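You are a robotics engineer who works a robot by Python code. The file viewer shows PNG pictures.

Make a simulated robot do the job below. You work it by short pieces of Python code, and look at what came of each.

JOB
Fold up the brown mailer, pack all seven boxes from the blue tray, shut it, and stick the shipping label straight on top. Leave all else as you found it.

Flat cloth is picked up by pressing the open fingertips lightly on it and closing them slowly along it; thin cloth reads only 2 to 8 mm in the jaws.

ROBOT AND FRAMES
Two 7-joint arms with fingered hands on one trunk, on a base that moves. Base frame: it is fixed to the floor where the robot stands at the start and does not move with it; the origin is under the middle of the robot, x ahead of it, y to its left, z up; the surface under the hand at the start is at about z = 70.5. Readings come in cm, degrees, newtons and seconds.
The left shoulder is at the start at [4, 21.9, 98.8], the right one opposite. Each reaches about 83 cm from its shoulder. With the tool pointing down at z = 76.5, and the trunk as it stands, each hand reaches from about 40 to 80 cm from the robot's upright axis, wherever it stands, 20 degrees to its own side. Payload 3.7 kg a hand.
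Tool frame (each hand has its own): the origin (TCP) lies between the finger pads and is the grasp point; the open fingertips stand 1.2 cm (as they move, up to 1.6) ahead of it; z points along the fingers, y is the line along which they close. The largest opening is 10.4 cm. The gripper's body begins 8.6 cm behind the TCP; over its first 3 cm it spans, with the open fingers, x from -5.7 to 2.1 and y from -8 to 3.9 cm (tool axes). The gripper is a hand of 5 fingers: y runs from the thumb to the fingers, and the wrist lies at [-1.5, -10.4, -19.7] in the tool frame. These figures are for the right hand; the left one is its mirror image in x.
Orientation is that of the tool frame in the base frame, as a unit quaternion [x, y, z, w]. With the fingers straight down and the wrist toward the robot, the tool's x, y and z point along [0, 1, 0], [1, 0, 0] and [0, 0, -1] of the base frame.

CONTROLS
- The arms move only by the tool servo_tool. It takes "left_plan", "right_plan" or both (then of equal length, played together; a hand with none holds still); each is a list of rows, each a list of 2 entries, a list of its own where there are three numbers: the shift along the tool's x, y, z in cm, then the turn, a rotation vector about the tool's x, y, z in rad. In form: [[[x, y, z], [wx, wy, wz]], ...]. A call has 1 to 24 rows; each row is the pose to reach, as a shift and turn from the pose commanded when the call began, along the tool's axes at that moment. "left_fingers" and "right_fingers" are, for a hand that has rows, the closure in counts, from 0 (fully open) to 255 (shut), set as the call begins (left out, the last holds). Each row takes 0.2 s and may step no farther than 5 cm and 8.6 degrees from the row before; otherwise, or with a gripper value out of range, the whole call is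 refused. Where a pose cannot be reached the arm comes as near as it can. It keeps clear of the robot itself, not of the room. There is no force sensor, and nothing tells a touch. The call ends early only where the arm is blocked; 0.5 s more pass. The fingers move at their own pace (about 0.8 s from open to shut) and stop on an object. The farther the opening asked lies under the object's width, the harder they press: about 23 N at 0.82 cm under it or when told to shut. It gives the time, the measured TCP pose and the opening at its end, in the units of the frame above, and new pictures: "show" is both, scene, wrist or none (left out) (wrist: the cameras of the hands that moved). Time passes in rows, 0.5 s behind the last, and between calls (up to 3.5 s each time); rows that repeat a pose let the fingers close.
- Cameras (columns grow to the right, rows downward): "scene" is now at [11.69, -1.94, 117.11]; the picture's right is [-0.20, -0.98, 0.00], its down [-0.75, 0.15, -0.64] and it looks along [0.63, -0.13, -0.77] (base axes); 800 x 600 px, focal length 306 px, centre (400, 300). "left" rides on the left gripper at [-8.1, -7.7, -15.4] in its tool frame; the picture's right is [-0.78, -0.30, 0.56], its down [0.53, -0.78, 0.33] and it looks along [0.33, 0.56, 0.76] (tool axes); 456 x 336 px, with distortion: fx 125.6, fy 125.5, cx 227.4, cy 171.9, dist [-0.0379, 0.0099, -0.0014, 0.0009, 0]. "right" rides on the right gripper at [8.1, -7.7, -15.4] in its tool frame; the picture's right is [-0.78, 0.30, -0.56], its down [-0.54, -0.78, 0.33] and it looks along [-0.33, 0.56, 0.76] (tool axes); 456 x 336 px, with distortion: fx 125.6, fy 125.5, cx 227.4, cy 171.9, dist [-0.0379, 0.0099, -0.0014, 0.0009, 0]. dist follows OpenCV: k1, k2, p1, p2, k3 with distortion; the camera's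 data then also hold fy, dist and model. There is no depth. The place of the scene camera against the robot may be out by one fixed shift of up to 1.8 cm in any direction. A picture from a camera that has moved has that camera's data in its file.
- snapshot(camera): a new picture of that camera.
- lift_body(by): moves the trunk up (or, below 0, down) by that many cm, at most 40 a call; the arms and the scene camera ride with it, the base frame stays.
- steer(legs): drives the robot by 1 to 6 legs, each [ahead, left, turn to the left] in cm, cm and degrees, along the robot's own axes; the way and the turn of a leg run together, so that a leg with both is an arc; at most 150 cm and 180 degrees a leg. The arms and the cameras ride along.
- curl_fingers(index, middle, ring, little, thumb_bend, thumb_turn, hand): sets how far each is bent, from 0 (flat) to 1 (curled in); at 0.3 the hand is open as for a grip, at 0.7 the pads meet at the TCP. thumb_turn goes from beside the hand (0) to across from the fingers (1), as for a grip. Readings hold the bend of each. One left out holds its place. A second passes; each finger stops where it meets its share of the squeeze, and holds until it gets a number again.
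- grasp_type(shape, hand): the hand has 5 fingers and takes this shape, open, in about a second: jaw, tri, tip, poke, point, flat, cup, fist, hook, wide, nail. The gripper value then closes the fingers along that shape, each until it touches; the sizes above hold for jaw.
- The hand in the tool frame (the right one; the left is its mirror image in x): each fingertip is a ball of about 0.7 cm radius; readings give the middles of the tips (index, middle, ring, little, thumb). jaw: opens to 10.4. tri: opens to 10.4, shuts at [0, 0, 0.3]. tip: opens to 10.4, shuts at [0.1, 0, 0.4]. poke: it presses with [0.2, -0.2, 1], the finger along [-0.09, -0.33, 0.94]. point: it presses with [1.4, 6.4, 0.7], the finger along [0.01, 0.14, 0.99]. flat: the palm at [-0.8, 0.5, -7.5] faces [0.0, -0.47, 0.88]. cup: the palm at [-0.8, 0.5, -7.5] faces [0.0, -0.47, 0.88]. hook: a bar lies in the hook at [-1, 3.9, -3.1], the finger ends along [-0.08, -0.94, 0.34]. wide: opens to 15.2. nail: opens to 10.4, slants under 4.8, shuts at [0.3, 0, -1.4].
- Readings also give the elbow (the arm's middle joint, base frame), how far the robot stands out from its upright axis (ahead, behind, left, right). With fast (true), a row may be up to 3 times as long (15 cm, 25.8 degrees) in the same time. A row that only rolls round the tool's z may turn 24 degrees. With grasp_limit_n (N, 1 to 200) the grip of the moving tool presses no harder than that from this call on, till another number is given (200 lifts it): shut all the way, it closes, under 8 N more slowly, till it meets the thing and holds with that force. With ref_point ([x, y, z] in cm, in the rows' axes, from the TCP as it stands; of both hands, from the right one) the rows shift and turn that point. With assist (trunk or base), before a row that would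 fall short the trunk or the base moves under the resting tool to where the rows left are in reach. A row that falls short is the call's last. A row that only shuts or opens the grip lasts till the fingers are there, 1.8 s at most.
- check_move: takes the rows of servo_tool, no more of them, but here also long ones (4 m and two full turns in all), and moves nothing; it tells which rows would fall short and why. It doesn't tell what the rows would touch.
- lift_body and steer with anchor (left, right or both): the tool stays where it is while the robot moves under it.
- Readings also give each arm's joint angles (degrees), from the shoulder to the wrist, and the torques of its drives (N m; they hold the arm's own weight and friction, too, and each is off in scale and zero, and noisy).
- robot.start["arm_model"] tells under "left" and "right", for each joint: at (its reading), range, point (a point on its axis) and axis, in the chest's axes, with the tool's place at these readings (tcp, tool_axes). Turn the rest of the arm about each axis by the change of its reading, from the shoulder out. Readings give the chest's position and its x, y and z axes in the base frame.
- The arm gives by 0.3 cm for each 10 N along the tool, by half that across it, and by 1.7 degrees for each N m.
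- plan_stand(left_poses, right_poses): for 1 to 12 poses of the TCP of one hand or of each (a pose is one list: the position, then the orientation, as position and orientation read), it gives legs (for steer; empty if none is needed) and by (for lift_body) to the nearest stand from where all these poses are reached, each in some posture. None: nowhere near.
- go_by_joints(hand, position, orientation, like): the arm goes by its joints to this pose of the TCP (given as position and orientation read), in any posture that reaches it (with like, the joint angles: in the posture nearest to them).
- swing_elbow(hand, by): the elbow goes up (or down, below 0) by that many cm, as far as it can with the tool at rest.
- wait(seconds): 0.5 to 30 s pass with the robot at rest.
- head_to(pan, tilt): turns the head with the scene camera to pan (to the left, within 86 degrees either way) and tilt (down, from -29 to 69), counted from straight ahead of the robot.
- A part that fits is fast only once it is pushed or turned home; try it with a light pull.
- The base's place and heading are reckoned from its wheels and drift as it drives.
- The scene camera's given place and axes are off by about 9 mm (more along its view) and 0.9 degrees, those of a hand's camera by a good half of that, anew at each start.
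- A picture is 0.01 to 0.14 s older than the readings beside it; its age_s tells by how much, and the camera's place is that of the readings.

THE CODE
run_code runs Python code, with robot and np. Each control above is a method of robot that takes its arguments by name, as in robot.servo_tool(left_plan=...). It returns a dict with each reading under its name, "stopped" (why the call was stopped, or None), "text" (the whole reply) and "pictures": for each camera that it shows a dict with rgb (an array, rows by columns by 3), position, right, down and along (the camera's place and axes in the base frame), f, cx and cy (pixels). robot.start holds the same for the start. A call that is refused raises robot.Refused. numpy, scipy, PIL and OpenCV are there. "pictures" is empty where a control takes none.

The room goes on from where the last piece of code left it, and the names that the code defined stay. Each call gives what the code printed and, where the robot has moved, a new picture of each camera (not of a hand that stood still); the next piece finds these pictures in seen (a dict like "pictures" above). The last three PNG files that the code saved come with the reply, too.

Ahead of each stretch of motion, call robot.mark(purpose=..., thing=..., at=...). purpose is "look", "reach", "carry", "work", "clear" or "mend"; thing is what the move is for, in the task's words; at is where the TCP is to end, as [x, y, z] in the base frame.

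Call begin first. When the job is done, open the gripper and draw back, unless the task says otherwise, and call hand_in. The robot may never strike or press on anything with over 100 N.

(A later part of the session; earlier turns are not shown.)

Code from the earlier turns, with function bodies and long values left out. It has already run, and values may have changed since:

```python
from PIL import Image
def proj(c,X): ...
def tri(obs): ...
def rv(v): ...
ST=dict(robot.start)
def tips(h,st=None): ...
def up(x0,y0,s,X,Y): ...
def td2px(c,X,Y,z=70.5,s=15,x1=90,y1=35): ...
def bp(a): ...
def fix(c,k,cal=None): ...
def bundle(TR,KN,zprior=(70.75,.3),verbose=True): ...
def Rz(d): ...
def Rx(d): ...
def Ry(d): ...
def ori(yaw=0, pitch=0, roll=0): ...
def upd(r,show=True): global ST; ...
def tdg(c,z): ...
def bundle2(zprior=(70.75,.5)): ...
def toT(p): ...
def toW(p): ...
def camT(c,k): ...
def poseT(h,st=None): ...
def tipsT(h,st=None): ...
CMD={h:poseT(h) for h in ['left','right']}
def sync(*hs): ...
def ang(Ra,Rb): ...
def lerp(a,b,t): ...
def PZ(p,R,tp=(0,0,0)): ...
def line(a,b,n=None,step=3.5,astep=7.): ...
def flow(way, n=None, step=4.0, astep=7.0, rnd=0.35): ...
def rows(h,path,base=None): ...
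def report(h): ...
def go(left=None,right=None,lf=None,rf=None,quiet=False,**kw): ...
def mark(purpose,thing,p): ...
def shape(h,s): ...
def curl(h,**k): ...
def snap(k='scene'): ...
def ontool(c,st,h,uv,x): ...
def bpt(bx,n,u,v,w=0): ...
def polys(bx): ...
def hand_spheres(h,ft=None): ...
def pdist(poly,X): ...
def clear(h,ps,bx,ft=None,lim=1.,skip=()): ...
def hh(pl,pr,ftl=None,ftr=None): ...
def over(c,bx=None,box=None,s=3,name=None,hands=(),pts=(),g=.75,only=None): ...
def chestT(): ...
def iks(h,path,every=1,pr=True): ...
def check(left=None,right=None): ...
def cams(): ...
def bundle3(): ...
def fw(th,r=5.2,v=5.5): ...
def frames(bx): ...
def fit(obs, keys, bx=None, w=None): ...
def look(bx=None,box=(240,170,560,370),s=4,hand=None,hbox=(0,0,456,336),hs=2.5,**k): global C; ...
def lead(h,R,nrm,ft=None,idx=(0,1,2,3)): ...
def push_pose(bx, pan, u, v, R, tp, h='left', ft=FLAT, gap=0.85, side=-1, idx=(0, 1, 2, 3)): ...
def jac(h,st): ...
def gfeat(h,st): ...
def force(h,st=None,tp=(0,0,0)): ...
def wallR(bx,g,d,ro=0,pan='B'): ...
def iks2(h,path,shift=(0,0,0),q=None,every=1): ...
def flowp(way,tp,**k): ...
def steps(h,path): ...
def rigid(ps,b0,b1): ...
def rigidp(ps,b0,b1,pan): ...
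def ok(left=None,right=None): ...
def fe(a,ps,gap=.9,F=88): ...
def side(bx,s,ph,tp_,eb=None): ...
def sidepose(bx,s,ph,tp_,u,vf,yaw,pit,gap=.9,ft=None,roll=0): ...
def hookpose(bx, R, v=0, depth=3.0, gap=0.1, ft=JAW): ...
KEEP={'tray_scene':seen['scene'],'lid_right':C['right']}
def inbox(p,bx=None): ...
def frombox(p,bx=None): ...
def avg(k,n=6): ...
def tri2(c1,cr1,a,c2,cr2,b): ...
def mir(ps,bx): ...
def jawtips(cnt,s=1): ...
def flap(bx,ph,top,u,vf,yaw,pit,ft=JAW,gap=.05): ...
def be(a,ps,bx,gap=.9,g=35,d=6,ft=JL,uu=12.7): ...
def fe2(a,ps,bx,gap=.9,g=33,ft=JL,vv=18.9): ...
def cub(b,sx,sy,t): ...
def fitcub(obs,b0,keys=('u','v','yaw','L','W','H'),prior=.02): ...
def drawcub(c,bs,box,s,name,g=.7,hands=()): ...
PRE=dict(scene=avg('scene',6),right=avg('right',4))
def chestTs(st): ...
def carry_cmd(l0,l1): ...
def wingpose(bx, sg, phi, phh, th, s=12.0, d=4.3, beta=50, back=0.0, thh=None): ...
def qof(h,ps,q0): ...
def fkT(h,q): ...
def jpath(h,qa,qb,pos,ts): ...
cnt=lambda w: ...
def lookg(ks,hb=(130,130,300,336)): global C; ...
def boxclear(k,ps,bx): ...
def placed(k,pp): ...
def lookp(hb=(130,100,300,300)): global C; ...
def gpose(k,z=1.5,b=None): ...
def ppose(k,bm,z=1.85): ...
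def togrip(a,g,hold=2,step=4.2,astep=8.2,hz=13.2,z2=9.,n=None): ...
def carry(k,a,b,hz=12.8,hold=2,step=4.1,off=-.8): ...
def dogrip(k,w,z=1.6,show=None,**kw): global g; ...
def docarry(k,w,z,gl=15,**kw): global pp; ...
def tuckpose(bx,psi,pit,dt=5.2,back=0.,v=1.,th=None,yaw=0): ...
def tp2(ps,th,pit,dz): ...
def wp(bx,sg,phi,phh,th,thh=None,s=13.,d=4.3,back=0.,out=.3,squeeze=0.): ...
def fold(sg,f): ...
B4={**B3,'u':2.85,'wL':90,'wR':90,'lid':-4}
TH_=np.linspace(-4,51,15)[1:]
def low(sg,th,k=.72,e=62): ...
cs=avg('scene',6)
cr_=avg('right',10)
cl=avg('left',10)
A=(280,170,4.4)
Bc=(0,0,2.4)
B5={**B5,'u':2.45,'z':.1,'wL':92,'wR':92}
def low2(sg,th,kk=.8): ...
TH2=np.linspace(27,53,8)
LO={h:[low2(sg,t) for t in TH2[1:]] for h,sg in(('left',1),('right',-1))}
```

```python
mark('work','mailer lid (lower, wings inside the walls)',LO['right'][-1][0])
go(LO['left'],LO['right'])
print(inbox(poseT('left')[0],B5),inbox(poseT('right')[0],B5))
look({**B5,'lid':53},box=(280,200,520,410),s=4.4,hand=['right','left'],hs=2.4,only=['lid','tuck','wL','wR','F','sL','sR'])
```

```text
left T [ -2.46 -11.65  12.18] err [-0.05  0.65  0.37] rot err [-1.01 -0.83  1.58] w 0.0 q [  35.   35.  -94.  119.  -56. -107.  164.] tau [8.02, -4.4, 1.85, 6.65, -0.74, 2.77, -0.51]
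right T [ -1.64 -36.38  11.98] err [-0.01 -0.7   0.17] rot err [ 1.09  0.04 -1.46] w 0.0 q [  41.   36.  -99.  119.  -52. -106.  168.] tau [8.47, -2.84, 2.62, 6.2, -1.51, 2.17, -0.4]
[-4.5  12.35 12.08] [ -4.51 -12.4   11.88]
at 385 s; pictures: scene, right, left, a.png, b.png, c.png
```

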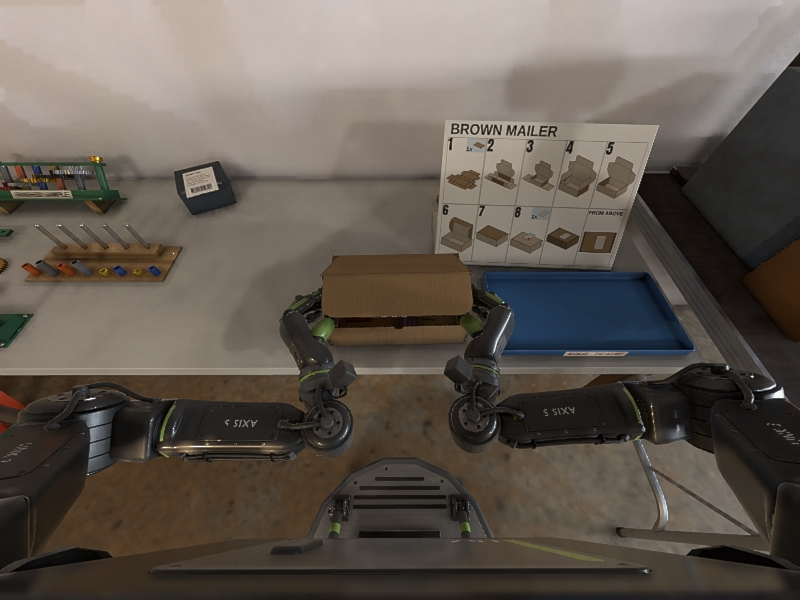

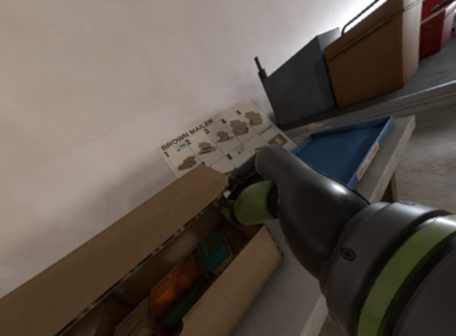

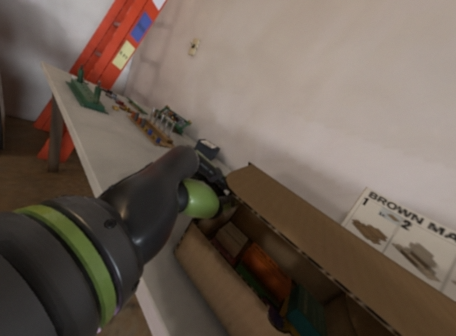

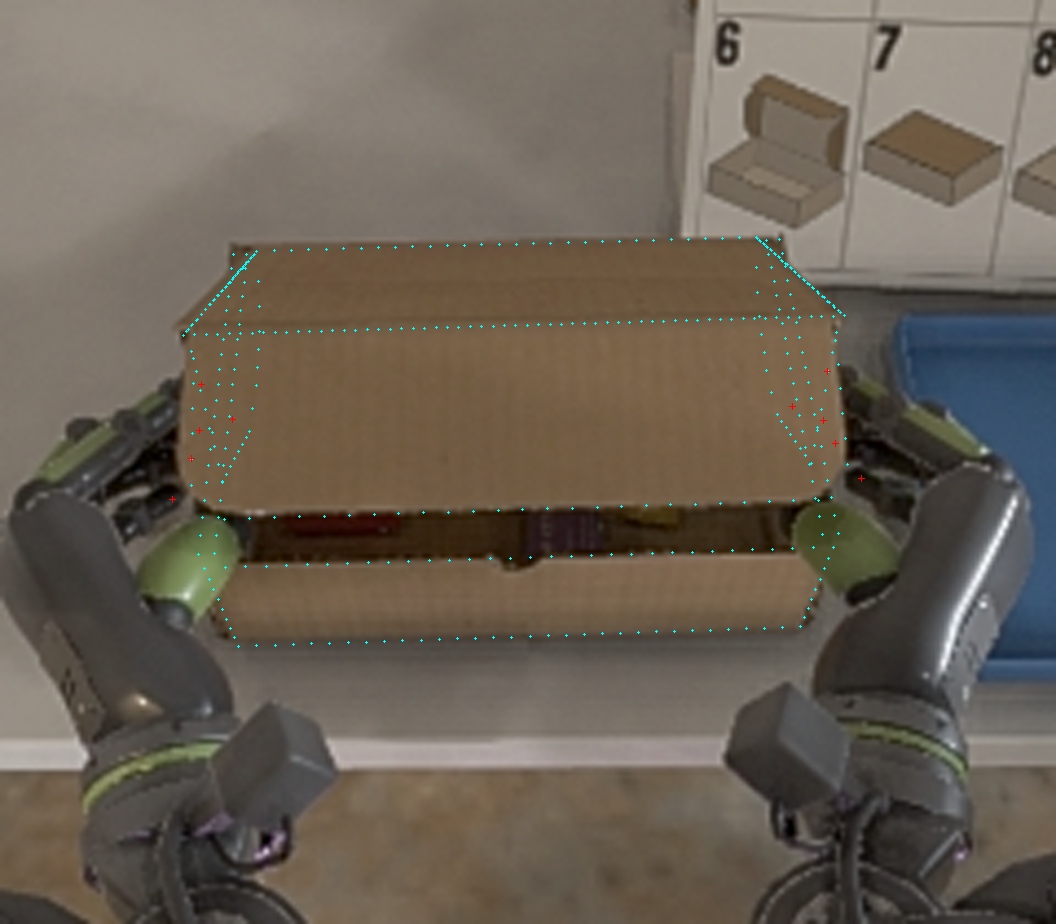

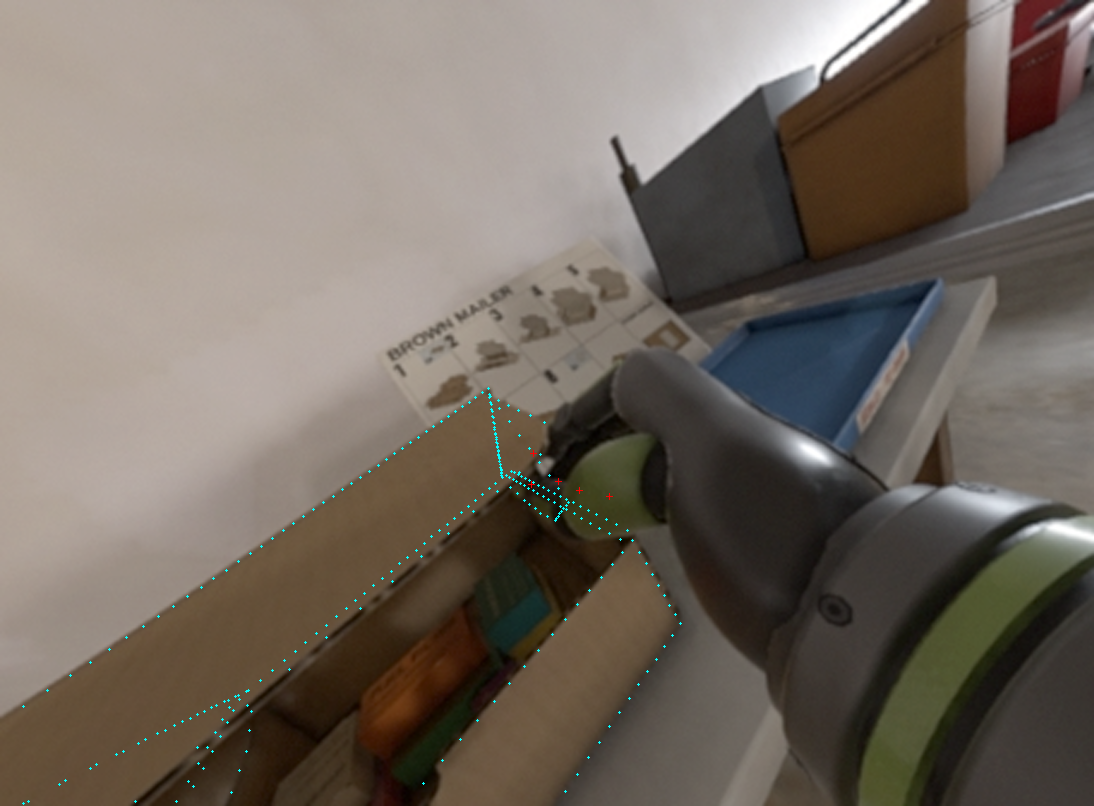

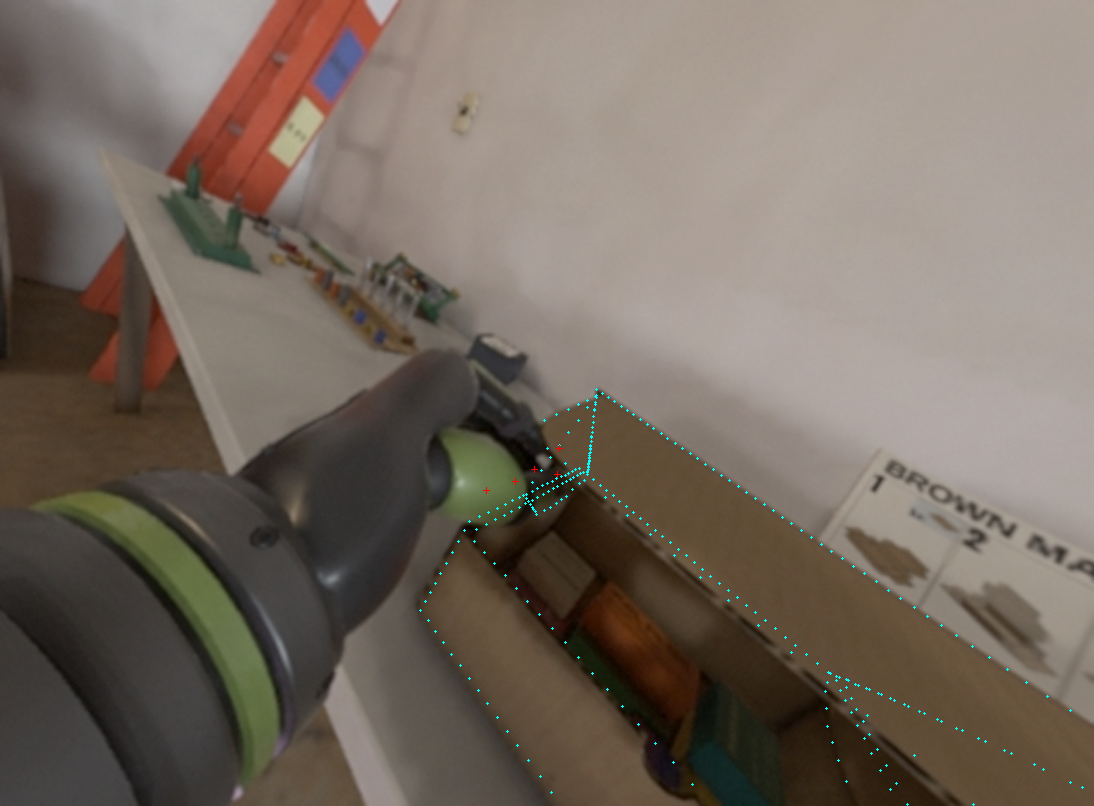

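```python
B6={**B5,'lid':53,'u':2.5}
def fb(p,R,bx=None):
    R0,t0=frames(bx or B6)['base'];return (R0@np.array(p,float)+t0,R0@R)
def tb(ps,bx=None):
    R0,t0=frames(bx or B6)['base'];return ((ps[0]-t0)@R0,R0.T@ps[1])
JLo=jawtips(0,-1)
# backstop: left hand, open, behind the back wall
def stop(bx,gap=.25,pit=18,roll=8,v=3.,z=6.0,yaw=-90):
    R=ori(yaw,pit,roll);p=np.array([14,v,z])-R@JLo[0]+[0,-6,0]
    ns,X,r=hand_spheres('left',JLo);pl=np.array([[8.6,-12.9,0],[8.6,12.9,0],[8.6,12.9,7.8],[8.6,-12.9,7.8]])
    while (pdist(pl,X@R.T+p)-r-.15).min()>gap: p=p-[.03,0,0]
    d=pdist(pl,X@R.T+p)-r-.15;o={}
    for n_,dd in zip(ns,d): o[n_]=min(o.get(n_,9),round(dd,2))
    return fb(p,R,bx),o
for kw in[dict(),dict(yaw=-86),dict(yaw=-88,roll=3),dict(yaw=-84,roll=12)]:
    S,o=stop(B6,**kw);print(kw,tb(S)[0].round(1),o,(JLo@tb(S)[1].T+tb(S)[0]).round(1)[[0,4]],[clear('left',S,{**B6,'lid':t},ft=JLo,lim=1.5,skip=('B',)) for t in(53,40)]);iks2('left',[S]*2,q=[70,30,-80,50,70,-60,-50],every=9)
```

```text
{} [11.2  2.7  4.6] {'idxP': np.float64(1.44), 'idx': np.float64(0.7), 'midP': np.float64(3.37), 'mid': np.float64(2.51), 'rngP': np.float64(4.86), 'rng': np.float64(4.27), 'litP': np.float64(6.39), 'lit': np.float64(5.76), 'thP': np.float64(0.23), 'th': np.float64(0.43), 'palm': np.float64(3.43), 'wrist': np.float64(4.51), 'cam': np.float64(8.78)} [[10.6 -3.   6. ]
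 [11.2  8.3  2.6]] [['lid/thP 0.3', 'wL/cam 1.5'], ['lid/thP 0.3', 'wL/cam 0.9']]
0 e0.0 m38(j2) [ 53.  15. -44.  51.  93. -65. -81.] elbow [-16.   4.  22.] wrist [12. -5. 20.]
1 e0.0 m38(j2) [ 53.  15. -44.  51.  93. -65. -81.] elbow [-16.   4.  22.] wrist [12. -5. 20.]
{'yaw': -86} [11.5  2.7  4.6] {'idxP': np.float64(1.81), 'idx': np.float64(1.36), 'midP': np.float64(3.85), 'mid': np.float64(3.24), 'rngP': np.float64(5.38), 'rng': np.float64(4.97), 'litP': np.float64(6.82), 'lit': np.float64(6.43), 'thP': np.float64(0.24), 'th': np.float64(0.44), 'palm': np.float64(3.48), 'wrist': np.float64(4.44), 'cam': np.float64(8.91)} [[11.4 -3.   6. ]
 [11.2  8.3  2.6]] [['lid/thP 0.4', 'wL/cam 0.7'], ['lid/cam 0.3', 'wL/cam 0.1']]
0 e0.0 m39(j2) [ 52.  16. -44.  54.  92. -61. -76.] elbow [-17.   5.  21.] wrist [11. -5. 20.]
1 e0.0 m39(j2) [ 52.  16. -44.  54.  91. -62. -76.] elbow [-17.   5.  21.] wrist [11. -5. 20.]
{'yaw': -88, 'roll': 3} [10.9  2.7  4.6] {'idxP': np.float64(1.62), 'idx': np.float64(0.83), 'midP': np.float64(3.54), 'mid': np.float64(2.6), 'rngP': np.float64(5.0), 'rng': np.float64(4.37), 'litP': np.float64(6.52), 'lit': np.float64(5.86), 'thP': np.float64(0.24), 'th': np.float64(0.44), 'palm': np.float64(3.59), 'wrist': np.float64(4.64), 'cam': np.float64(8.92)} [[10.6 -3.   6. ]
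 [10.7  8.3  2.5]] [['lid/thP 0.3'], ['lid/thP 0.3', 'wL/cam 0.8']]
0 e0.0 m37(j2) [ 55.  14. -44.  46.  94. -68. -79.] elbow [-15.   4.  23.] wrist [13. -5. 20.]
1 e0.0 m37(j2) [ 55.  14. -44.  46.  94. -68. -79.] elbow [-15.   4.  23.] wrist [13. -5. 20.]
{'yaw': -84, 'roll': 12} [12.   2.7  4.6] {'idxP': np.float64(2.01), 'idx': np.float64(1.82), 'midP': np.float64(4.12), 'mid': np.float64(3.7), 'rngP': np.float64(5.67), 'rng': np.float64(5.42), 'litP': np.float64(7.05), 'lit': np.float64(6.84), 'thP': np.float64(0.23), 'th': np.float64(0.43), 'palm': np.float64(3.35), 'wrist': np.float64(4.28), 'cam': np.float64(8.85)} [[12.1 -3.   6. ]
 [11.5  8.3  2.6]] [['lid/cam -0.5', 'wL/cam -0.5'], ['lid/cam 0.3', 'wL/cam -0.6']]
0 e0.0 m41(j2) [ 50.  18. -45.  60.  89. -55. -73.] elbow [-17.   6.  21.] wrist [10. -5. 20.]
1 e0.0 m41(j2) [ 50.  18. -45.  60.  89. -56. -73.] elbow [-17.   6.  21.] wrist [10. -5. 20.]
at 385 s; pictures: none, as the robot has not moved
```

```python
cs=avg('scene',16);cl2=avg('left',10);KEEP['lab_scene']=cs;KEEP['lab_left']=cl2;KEEP['lab_left0']=cl
Image.fromarray(np.hstack([over(cs,None,(168,152,242,222),9,g=.6),over(PRE['scene'],None,(255,142,329,212),9,g=.6)])).save('a.png')
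Image.fromarray(np.hstack([over(cl,None,(198,114,240,152),14,g=.6),over(cl2,None,(186,130,228,168),14,g=.6)])).save('b.png')
print(KEEP.keys())
for k_ in KEEP: print(k_,np.round(KEEP[k_]['position'],1),proj(KEEP[k_],[40,30,6]).round())
```

```text
dict_keys(['tray_scene', 'lid_right', 'tray_right', 'tray_scene2', 'lab_scene', 'lab_left', 'lab_left0'])
tray_scene [  6.5 -19.9 127.4] [[288. 391.]]
lid_right [-1.  -8.1 39.6] [[121.  80.]]
tray_right [-13.5  -4.8  41.5] [[153.  88.]]
tray_scene2 [-38.2   0.   55.6] [[292. 171.]]
lab_scene [-34.2 -24.3  55.8] [[198. 182.]]
lab_left [-19.  -17.6  20.4] [[208. 145.]]
lab_left0 [-11.7 -17.7  31. ] [[218. 129.]]
at 385 s; pictures: a.png, b.png
```

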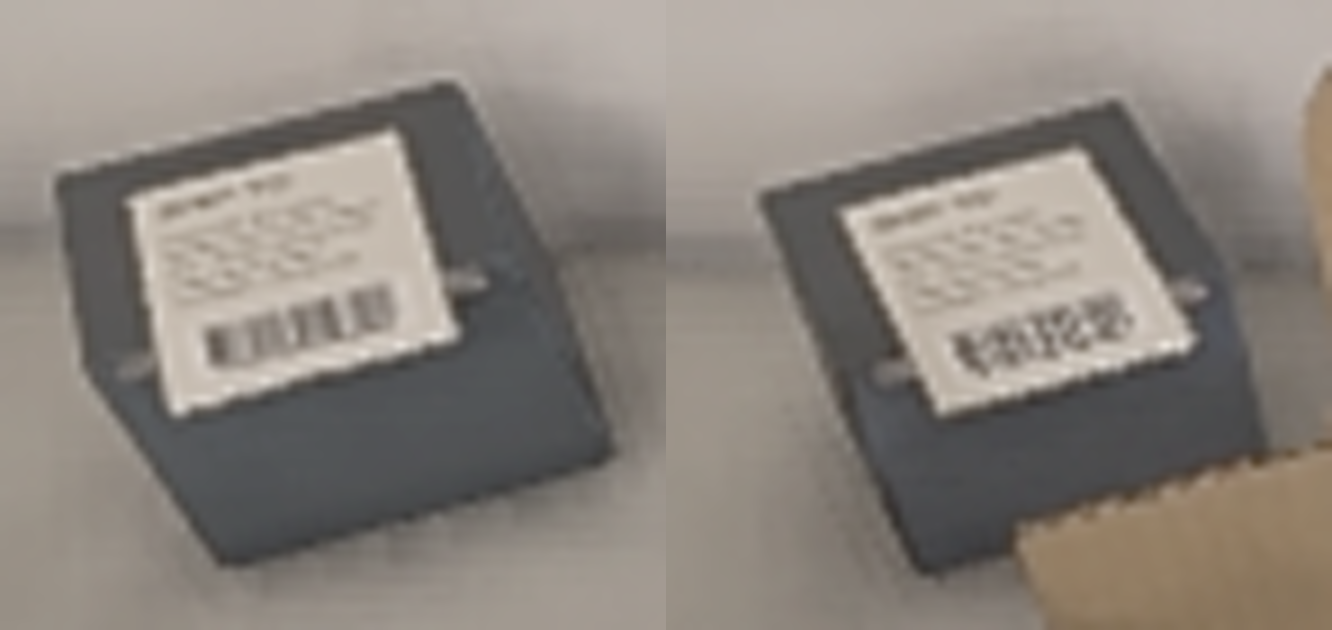

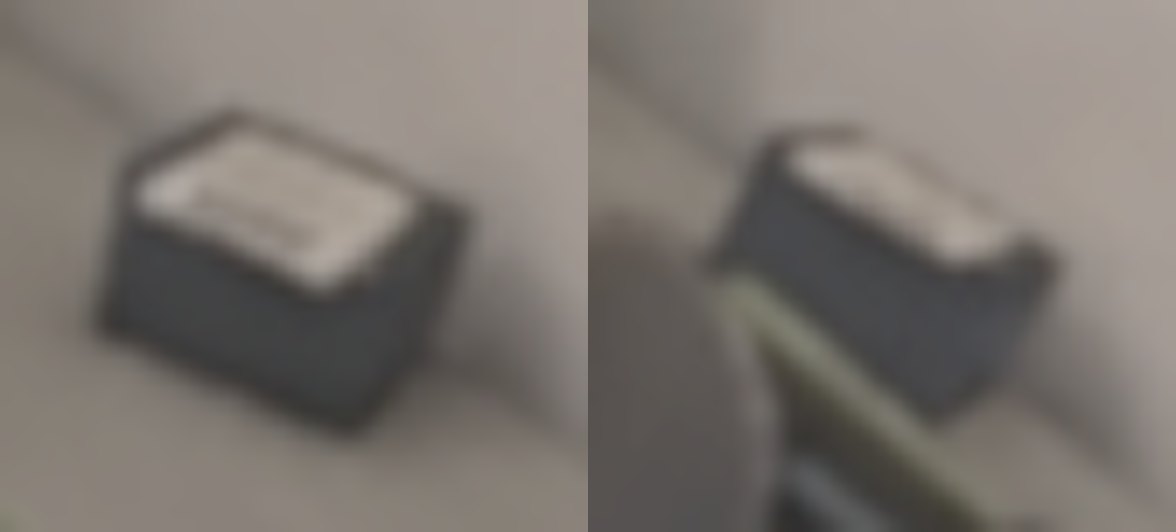

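```python
S1=(168,152,9);S2=(255,142,9);L1=(198,114,14);L2=(186,130,14)
pts={'lab_fl':[(172,417),(941-666,418),(133,210),(785-588,162)],'lab_fr':[(463,336),(1200-666,344),(325,297),(958-588,268)],'lab_bl':[(127,200),(838-666,211),(240,128),None],'lab_br':[(394,126),(1083-666,146),(422,200),None],
'top_bl':[(50,178),(756-666,193),(232,104),None],'top_br':[(455,78),(1118-666,97),(475,210),(1063-588,258)],'top_fl':[(84,375),(838-666,385),None,None],'top_fr':[(547,262),(1228-666,270),None,None],'bot_fl':[(226,570),(924-666,578),(92,332),(702-588,268)],'bot_fr':[(617,457),None,(352,442),(935-588,428)]}
LB={}
for n,P in pts.items():
    obs=[(c_,*up(*cr,*p)) for c_,cr,p in zip([cs,PRE['scene'],cl,cl2],[S1,S2,L1,L2],P) if p]
    X,e=tri(obs);LB[n]=X;print(n,X.round(1),np.round(e,2))
print('label size',np.linalg.norm(LB['lab_fl']-LB['lab_fr']),np.linalg.norm(LB['lab_fl']-LB['lab_bl']),np.linalg.norm(LB['lab_fr']-LB['lab_br']))
```

```text
lab_fl [32.1 29.9  6.6] [0.28 0.21 0.2  0.22]
lab_fr [35.9 23.   6.5] [0.36 0.14 0.31 0.23]
lab_bl [42.  35.2  7. ] [0.45 0.18 0.28]
lab_br [46.4 28.4  6.8] [0.24 0.22 0.16]
top_bl [44.2 38.5  6.5] [0.24 0.26 0.22]
top_br [49.3 27.8  6.6] [0.45 0.15 0.09 0.22]
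top_fl [36.1 34.6  5.1] [0.16 0.16]
top_fr [44.3 24.3  3.5] [0.01 0.01]
bot_fl [33.2 32.4  0.4] [0.37 0.53 0.33 0.52]
bot_fr [38.9 22.3 -0. ] [0.34 0.04 0.34]
label size 7.85305933388273 11.271356662078967 11.809813285134068
at 385 s; pictures: none, as the robot has not moved
```

```python
S,o=stop(B6,yaw=-92,roll=6,v=3.5);print(o)
WO=5.0;JR5=jawtips(cnt(WO))
def tpush(bx,th,ps,pit,d=4.5,gap=0.,v=.25):
    b={**bx,'lid':th,'tuck':ps};R=ori(bx['yaw'],pit);tp=JR5[:2].mean(0)*[0,1,1]
    return PZ(bpt(b,'tuck',33.2+d,v,-(.83+gap)),R,tp)
T0=tpush(B6,50,50,35,gap=4.5);print(tb(T0)[0])
aL,aR=CMD['left'],CMD['right']
def backoff(a,sg,k=5.5): return (a[0]-a[1][:,2]*k+[0,sg*.6,-.6],a[1])
l1,r1=backoff(aL,1),backoff(aR,-1)
wayL=[aL,l1,fb([-8.5,23,14.5],tb(lerp(l1,fb([0,0,0],ori(20,10)),.5))[1]),fb([1,25,14],ori(5,10)),fb([13,17,11],ori(-65,14,4)),(S[0]+[2.2,1.5,2.],S[1]),S]
wayR=[aR,r1,fb([-10.5,-20,15.5],tb(lerp(r1,T0,.25))[1]),fb([-11,-14,24],tb(lerp(r1,T0,.7))[1]),T0]
LP=[aL]*2+flow(wayL,step=3.8,astep=8.2,rnd=.4);RP=[aR]*2+flow(wayR,step=3,astep=7,rnd=.4)
for i,p in enumerate(LP): print(i,tb(p)[0].round(1),[clear('left',p,{**B6,'lid':t},ft=jawtips(cnt(4) if i<9 else 0,-1),lim=1.) for t in(53,43)])
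for i,p in enumerate(RP): print(i,tb(p)[0].round(1),[clear('right',p,{**B6,'lid':t},ft=JR5,lim=1.) for t in(53,43)])
print(steps('left',LP),steps('right',RP),ok(LP,RP));iks('left',LP,every=3);iks('right',RP,every=3);
```

```text
{'idxP': np.float64(1.33), 'idx': np.float64(0.33), 'midP': np.float64(3.13), 'mid': np.float64(2.06), 'rngP': np.float64(4.57), 'rng': np.float64(3.84), 'litP': np.float64(6.15), 'lit': np.float64(5.34), 'thP': np.float64(0.25), 'th': np.float64(0.45), 'palm': np.float64(3.47), 'wrist': np.float64(4.63), 'cam': np.float64(8.89)}
[-12.63   0.25  21.41]
0 [-4.5 11.7 11.7] [['wL/idx 0.8'], ['wL/idx 0.9']]
1 [-4.5 11.7 11.7] [['wL/idx 0.8'], ['wL/idx 0.9']]
2 [-6.8 12.8 12. ] [['wL/th 1.0'], []]
3 [-9.  15.  12.6] [[], []]
4 [-9.2 17.1 13.1] [[], []]
5 [-9.  18.9 13.5] [[], []]
6 [-8.6 20.7 13.9] [[], []]
7 [-7.9 22.  14.2] [[], []]
8 [-6.8 23.  14.3] [[], []]
9 [-5.4 23.6 14.3] [[], []]
10 [-3.7 24.  14.2] [[], []]
11 [-2.  24.3 14.1] [[], []]
12 [-0.2 24.3 14. ] [[], []]
13 [ 1.6 23.9 13.7] [[], []]
14 [ 3.2 23.3 13.4] [[], []]
15 [ 4.7 22.5 13.1] [[], []]
16 [ 6.1 21.6 12.7] [[], []]
17 [ 7.5 20.7 12.4] [[], []]
18 [ 8.9 19.7 12. ] [[], []]
19 [10.2 18.6 11.6] [[], []]
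20 [11.3 17.3 11.1] [[], []]
21 [12.3 15.6 10.5] [[], []]
22 [13.  13.1  9.6] [[], []]
23 [13.   9.7  8.4] [[], []]
24 [12.9  6.3  7.1] [[], []]
25 [11.9  3.9  5.6] [[], []]
26 [10.8  3.2  4.6] [['B/thP 0.4', 'lid/thP 0.4'], ['B/thP 0.4', 'lid/thP 0.4']]
0 [ -4.5 -11.7  11.7] [[], []]
1 [ -4.5 -11.7  11.7] [[], []]
2 [ -6.3 -12.5  11.9] [[], []]
3 [ -8.7 -13.9  12.4] [[], []]
4 [ -9.9 -16.2  13.5] [[], []]
5 [-10.2 -18.2  14.7] [[], []]
6 [-10.5 -18.8  16.1] [[], []]
7 [-10.6 -18.3  17.7] [[], []]
8 [-10.7 -17.2  19.4] [[], []]
9 [-10.8 -16.   21.1] [[], []]
10 [-11.  -14.2  22.5] [[], []]
11 [-11.3 -11.7  23.2] [[], []]
12 [-11.6  -8.9  23.1] [[], []]
13 [-11.9  -6.1  22.6] [[], []]
14 [-12.2  -3.4  22.1] [[], []]
15 [-12.5  -1.   21.6] [[], []]
16 [-12.6   0.2  21.4] [[], []]
{'left hand would fall short': 'row 4, 5, 6 (row 4: joint 4 at its end (1 is at the shoulder); short by 0.5 cm and 2.0 degrees; another posture of the arm reaches the last pose; with assist the robot looks for a place from which the rows are in reach)', 'right hand would fall short': 'row 8, 9, 10, 11, 12, 13, 14, 15, 16, 17 (row 8: joint 4 at its end (1 is at the shoulder); short by 0.8 cm and 3.0 degrees; another posture of the arm reaches the last pose; with assist the robot looks for a place from which the rows are in reach)'}
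(np.float64(3.68), np.float64(7.95), 27) (np.float64(2.84), np.float64(6.63), 17) False
0 e0.0 m26(j4) [-13.  14. -38. 118. -82. -57. 146.] elbow [-47.   4.   9.]
3 e0.0 m15(j4) [-23.  20. -34. 129. -79. -55. 140.] elbow [-52.   7.  11.]
6 e0.4 m0(j4) [-24.  23. -16. 144. -36. -57.  91.] elbow [-52.   9.  12.]
9 e0.0 m1(j4) [ -7.  31.  -9. 143.  -4. -76.  62.] elbow [-43.  14.  12.]
12 e0.0 m14(j4) [ 27.  57. -37. 130.  21. -76.  65.] elbow [-32.  23.  24.]
15 e0.0 m29(j4) [ 43.  58. -50. 115.  40. -57.  39.] elbow [-28.  24.  27.]
18 e0.0 m47(j4) [ 52.  53. -56.  97.  69. -44.  -3.] elbow [-25.  22.  28.]
21 e0.0 m57(j6) [ 52.  36. -44.  73.  89. -58. -50.] elbow [-20.  15.  24.]
24 e0.0 m40(j2) [ 57.  17. -42.  46.  95. -71. -81.] elbow [-15.   5.  24.]
26 e0.0 m37(j2) [ 54.  14. -42.  47.  94. -70. -84.] elbow [-16.   4.  22.]
0 e0.0 m26(j4) [-13.  14. -36. 118. -80. -52. 145.] elbow [-47. -53.   9.]
3 e0.0 m19(j4) [-21.  18. -34. 125. -82. -51. 146.] elbow [-51. -55.  10.]
6 e0.0 m3(j4) [-31.  19. -16. 141. -56. -37. 108.] elbow [-56. -56.  12.]
9 e11.3 m0(j4) [-17.  29. -27. 144. -37. -62.  75.] elbow [-48. -61.  12.]
12 e10.4 m0(j4) [ -4.   6. -42. 144. -40. -79.  35.] elbow [-42. -48.   8.]
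15 e0.0 m2(j4) [  0.  -6. -57. 142. -53. -86.  26.] elbow [-40. -41.   8.]
16 e0.0 m4(j4) [  1.  -8. -58. 140. -55. -87.  25.] elbow [-40. -40.   8.]
at 385 s; pictures: scene
```

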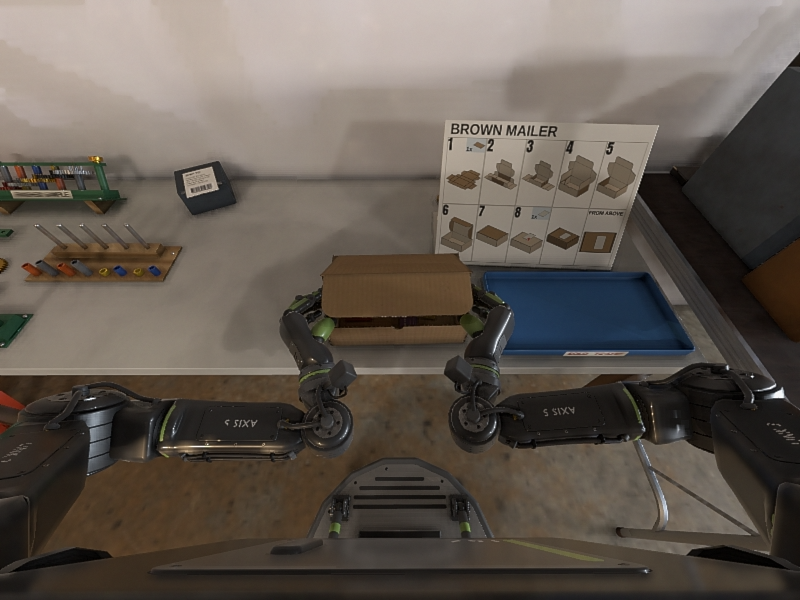

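```python
VP=4.5
T0=tpush(B6,50,50,45,gap=3.5,v=VP);print(tb(T0)[0])
l1,r1=backoff(aL,1,4.6),backoff(aR,-1,9)
Rl0=tb(l1)[1];Rm=ori(20,12)
wayL=[aL,l1,fb([-7.5,22,13],tb(lerp(l1,fb([0,0,0],Rm),.3))[1]),fb([2,25,13],tb(lerp(l1,fb([0,0,0],Rm),.9))[1]),fb([13,17,11],ori(-62,14,4)),(S[0]+[2.2,1.5,2.],S[1]),S]
wayR=[aR,r1,fb([-15.5,-3,16],tb(lerp(r1,T0,.55))[1]),fb([-14.5,3,20.5],tb(lerp(r1,T0,.9))[1]),T0]
LP=[aL]*2+flow(wayL,step=3.8,astep=8.2,rnd=.4);RP=[aR]*2+flow(wayR,step=2.6,astep=6,rnd=.4)
for i,p in enumerate(LP[:14]): print(i,tb(p)[0].round(1),[clear('left',p,{**B6,'lid':t},ft=jawtips(cnt(4) if i<9 else 0,-1),lim=1.) for t in(53,43)])
for i,p in enumerate(RP): print(i,tb(p)[0].round(1),[clear('right',p,{**B6,'lid':t},ft=JR5,lim=1.) for t in(53,43)],hh(LP[i],p,JLo,JR5)[0])
print(steps('left',LP),steps('right',RP),ok(LP,RP));iks('left',LP,every=3);iks('right',RP,every=3);
```

```text
[-12.14   4.5   19.96]
0 [-4.5 11.7 11.7] [['wL/idx 0.8'], ['wL/idx 0.9']]
1 [-4.5 11.7 11.7] [['wL/idx 0.8'], ['wL/idx 0.9']]
2 [-6.8 12.8 12. ] [['wL/th 0.9'], []]
3 [-8.3 15.7 12.4] [[], []]
4 [-8.  18.6 12.7] [[], []]
5 [-7.2 20.8 12.9] [[], []]
6 [-6.  22.1 13. ] [[], []]
7 [-4.5 22.9 13. ] [[], []]
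8 [-2.9 23.5 13. ] [[], []]
9 [-1.2 24.  13. ] [[], []]
10 [ 0.5 24.1 12.9] [[], []]
11 [ 2.1 23.9 12.8] [[], []]
12 [ 3.6 23.4 12.6] [[], []]
13 [ 4.8 22.8 12.5] [[], []]
0 [ -4.5 -11.7  11.7] [[], []] 8.6
1 [ -4.5 -11.7  11.7] [[], []] 8.6
2 [ -6.1 -12.4  12. ] [[], []] 10.5
3 [ -8.3 -13.3  12.4] [[], []] 14.1
4 [-10.6 -14.1  12.8] [[], []] 17.8
5 [-12.6 -13.4  13.5] [[], []] 19.4
6 [-13.5 -11.7  14. ] [[], []] 19.4
7 [-14.  -10.   14.4] [['tuck/idx 0.4'], []] 19.3
8 [-14.4  -8.1  14.8] [['tuck/idx 0.1'], []] 18.9
9 [-14.7  -6.3  15.3] [['tuck/mid 0.2'], []] 18.5
10 [-15.   -4.6  15.8] [['tuck/mid 0.7'], []] 18.8
11 [-15.2  -2.9  16.5] [[], []] 17.6
12 [-15.2  -1.4  17.3] [[], []] 15.8
13 [-15.    0.1  18.3] [[], []] 14.3
14 [-14.7   1.5  19.3] [[], []] 13.1
15 [-14.2   2.9  20.1] [[], []] 12.0
16 [-13.    3.9  20.2] [[], []] 11.4
17 [-12.1   4.5  20. ] [[], []] 11.7
{'right hand would fall short': "row 12, 13, 14, 15, 16, 17, 18 (row 12: the arm would meet the robot's body; short by 1.2 cm and 4.0 degrees; another posture of the arm reaches the last pose; with assist the robot looks for a place from which the rows are in reach)"}
(np.float64(3.59), np.float64(7.87), 27) (np.float64(2.45), np.float64(5.65), 18) False
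0 e0.0 m26(j4) [-13.  14. -38. 118. -82. -57. 146.] elbow [-47.   4.   9.]
3 e0.0 m15(j4) [-24.  18. -30. 129. -78. -51. 138.] elbow [-53.   6.  11.]
6 e0.0 m5(j4) [-21.  24. -13. 139. -33. -55.  91.] elbow [-50.  10.  11.]
9 e0.0 m10(j4) [  2.  29. -14. 134.  -8. -78.  64.] elbow [-39.  12.  11.]
12 e0.0 m21(j4) [ 21.  43. -26. 123.  13. -75.  53.] elbow [-32.  18.  18.]
15 e0.0 m33(j4) [ 31.  48. -34. 111.  34. -57.  31.] elbow [-29.  20.  21.]
18 e0.0 m49(j4) [ 44.  47. -44.  95.  65. -46.  -7.] elbow [-25.  20.  24.]
21 e0.0 m58(j6) [ 51.  36. -44.  73.  88. -57. -48.] elbow [-20.  15.  24.]
24 e0.0 m40(j2) [ 57.  17. -42.  46.  95. -70. -80.] elbow [-15.   5.  24.]
26 e0.0 m37(j2) [ 54.  14. -42.  47.  94. -70. -84.] elbow [-16.   4.  22.]
0 e0.0 m26(j4) [-13.  14. -36. 118. -80. -52. 145.] elbow [-47. -53.   9.]
3 e0.0 m20(j4) [-20.  17. -35. 124. -83. -51. 146.] elbow [-51. -54.  10.]
6 e0.0 m11(j4) [-22.  25. -46. 133. -85. -61. 135.] elbow [-51. -59.  12.]
9 e0.0 m9(j4) [-18.  20. -55. 135. -84. -63. 108.] elbow [-50. -56.  10.]
12 e0.0 m9(j4) [-14.  11. -62. 135. -80. -66.  79.] elbow [-48. -50.   8.]
15 e0.0 m10(j4) [ -7.  -1. -66. 134. -72. -72.  49.] elbow [-45. -44.   8.]
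17 e0.0 m14(j4) [ -1.  -5. -65. 130. -67. -75.  41.] elbow [-41. -42.   8.]
at 385 s; pictures: scene
```

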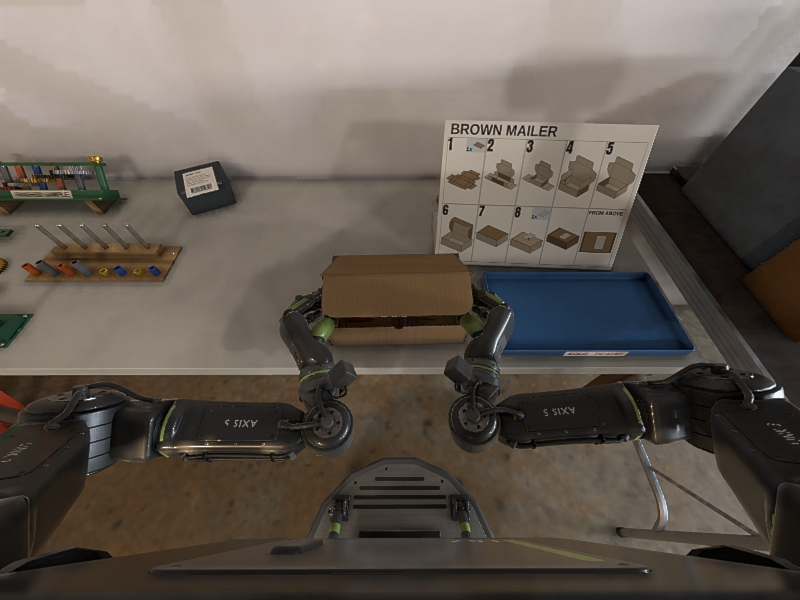

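```python
WO=6.0;JR6=jawtips(cnt(WO));VP=2.
def tpush(bx,th,ps,pit,d=4.8,gap=0.,v=VP):
    b={**bx,'lid':th,'tuck':ps};R=ori(bx['yaw'],pit)
    return PZ(bpt(b,'tuck',33.2+d,v,-(.9+gap)),R,JR6[4])
T0=tpush(B6,50,50,18,gap=3.5);print(tb(T0)[0])
r1=backoff(aR,-1,4.6);Rm=fb([0,0,0],ori(-8,12))
wayR=[aR,r1,fb([-7.5,-21,13],tb(lerp(r1,Rm,.3))[1]),fb([1.5,-21,18.5],tb(lerp(r1,Rm,.85))[1]),fb([-1,-9,25],tb(lerp(Rm,T0,.6))[1]),T0]
RP=[aR]*2+flow(wayR,step=3.4,astep=7.5,rnd=.4)
for i,p in enumerate(RP): print(i,tb(p)[0].round(1),[clear('right',p,{**B6,'lid':t},ft=jawtips(cnt(4)) if i<9 else JR6,lim=1.) for t in(53,40)],hh(LP[i],p,JLo,JR5)[0])
seq=[(52,50,18),(53,65,20),(54,80,22),(56,95,24),(58,106,24),(64,106,27),(70,104,29)]
PU=[tpush(B6,*s_) for s_ in seq]
for s_,p in zip(seq,PU): print(s_,tb(p)[0].round(1),clear('right',p,{**B6,'lid':s_[0],'tuck':s_[1]},ft=JR6,lim=1.5),hh(S,p,JLo,JR6))
print(steps('left',LP),steps('right',RP),ok(LP,RP),ok(None,RP+PU));iks('right',RP+PU,every=3);
```

```text
[-6.42  2.   23.36]
0 [ -4.5 -11.7  11.7] [['wR/idx 0.8'], ['wR/idx 0.9']] 8.6
1 [ -4.5 -11.7  11.7] [['wR/idx 0.8'], ['wR/idx 0.9']] 8.6
2 [ -6.6 -12.8  11.9] [['wR/th 0.9'], []] 10.8
3 [ -8.4 -15.2  12.3] [[], []] 16.0
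4 [ -8.1 -17.5  12.6] [[], []] 20.8
5 [ -7.5 -19.4  13. ] [[], []] 24.2
6 [ -6.5 -20.4  13.6] [[], []] 25.6
7 [ -5.2 -20.9  14.4] [[], []] 25.9
8 [ -3.7 -21.   15.3] [[], []] 25.4
9 [ -2.2 -21.   16.3] [[], []] 24.6
10 [ -0.7 -20.7  17.3] [[], []] 23.6
11 [  0.4 -19.7  18.7] [[], []] 22.2
12 [  0.7 -17.1  20.6] [[], []] 20.2
13 [  0.1 -14.2  22.2] [[], ['lid/th 1.0']] 18.6
14 [ -0.6 -11.2  23.6] [[], ['tuck/th 0.8']] 17.6
15 [-1.7 -8.1 24.4] [[], []] 16.7
16 [-3.  -4.9 24.4] [[], []] 16.1
17 [-4.5 -1.9 23.9] [[], []] 16.0
18 [-5.7  0.6 23.6] [[], ['tuck/th 0.7']] 16.1
19 [-6.4  2.  23.4] [[], ['tuck/th 0.6']] 15.4
(52, 50, 18) [-6.1  2.  19.3] ['tuck/th -0.1'] (np.float64(11.5), 'palm', 'idx')
(53, 65, 20) [-6.1  2.  17.8] ['lid/idx 1.4', 'tuck/th -0.0'] (np.float64(10.9), 'palm', 'idx')
(54, 80, 22) [-5.8  2.  16.5] ['lid/idx 0.8', 'tuck/th -0.1'] (np.float64(10.1), 'palm', 'idx')
(56, 95, 24) [-5.2  2.  15.1] ['lid/idx 0.5', 'tuck/th -0.0'] (np.float64(9.2), 'palm', 'idx')
(58, 106, 24) [-4.6  2.  14. ] ['lid/idx 0.4', 'tuck/th -0.0'] (np.float64(8.3), 'palm', 'idx')
(64, 106, 27) [-5.1  2.  12.4] ['lid/idx 0.2', 'tuck/th -0.0'] (np.float64(8.7), 'palm', 'idx')
(70, 104, 29) [-5.5  2.  10.8] ['F/th 0.1', 'lid/idx -0.2', 'tuck/th -0.0'] (np.float64(9.2), 'palm', 'idx')
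(np.float64(3.59), np.float64(7.87), 27) (np.float64(3.39), np.float64(7.49), 20) True True
0 e0.0 m26(j4) [-13.  14. -36. 118. -80. -52. 145.] elbow [-47. -53.   9.]
3 e0.0 m16(j4) [-25.  15. -27. 128. -77. -42. 137.] elbow [-53. -54.  10.]
6 e0.0 m6(j4) [-20.  25. -14. 138. -30. -47.  91.] elbow [-50. -59.  11.]
9 e0.0 m7(j4) [  7.  37. -20. 137.  -1. -73.  69.] elbow [-37. -65.  14.]
12 e0.0 m15(j4) [ 63.  50. -66. 129.  25. -87.  80.] elbow [-22. -69.  30.]
15 e0.0 m16(j4) [ 97.  34. -95. 128.  41. -91.  97.] elbow [-15. -63.  43.]
18 e0.0 m17(j4) [ 106.   15. -103.  127.   46.  -95.  114.] elbow [-12. -53.  47.]
21 e0.0 m15(j6) [  93.   11. -106.  125.   31. -100.  115.] elbow [-10. -51.  40.]
24 e0.0 m15(j6) [  35.    9.  -66.  122.  -19. -100.   60.] elbow [-23. -50.  14.]
26 e0.0 m24(j4) [ 11.   2. -54. 120. -40. -80.  46.] elbow [-35. -46.   8.]
at 385 s; pictures: scene
```

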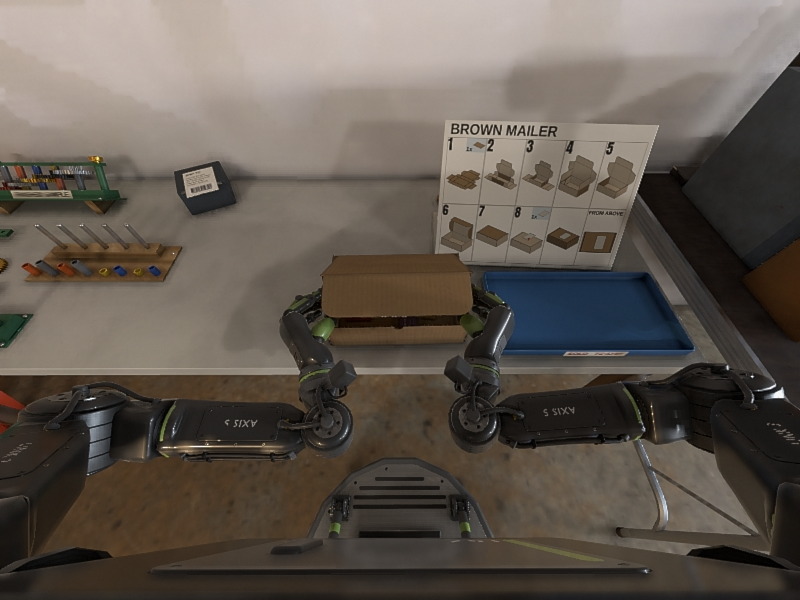

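```python
mark('clear','wings of the mailer lid',RP[8][0])
go(LP[1:9],RP[1:9],lf=cnt(3.6),rf=cnt(3.6),grasp_limit_n=200)
look(B6,box=(280,200,520,410),s=4.4,hand=['right','left'],hs=2.4,only=['lid','tuck','wL','wR','F','sL','sR'])
```

```text
left T [-1.26 -0.44 13.11] err [-0.1   0.05  0.01] rot err [ 0.19 -0.03  0.42] w 3.47 q [ 39.  64. -72. 138. -11. -83. 121.] tau [8.3, 5.02, 5.81, 4.37, -1.1, 0.03, 0.01]
right T [ -0.58 -45.08  15.5 ] err [-0.09 -0.12  0.08] rot err [ 0.01  0.08 -0.15] w 3.7 q [ 52.  66. -85. 139. -14. -76. 126.] tau [6.94, 4.49, 4.84, 2.81, -1.08, -0.07, -0.2]
at 388 s; pictures: scene, right, left, a.png, b.png, c.png
```

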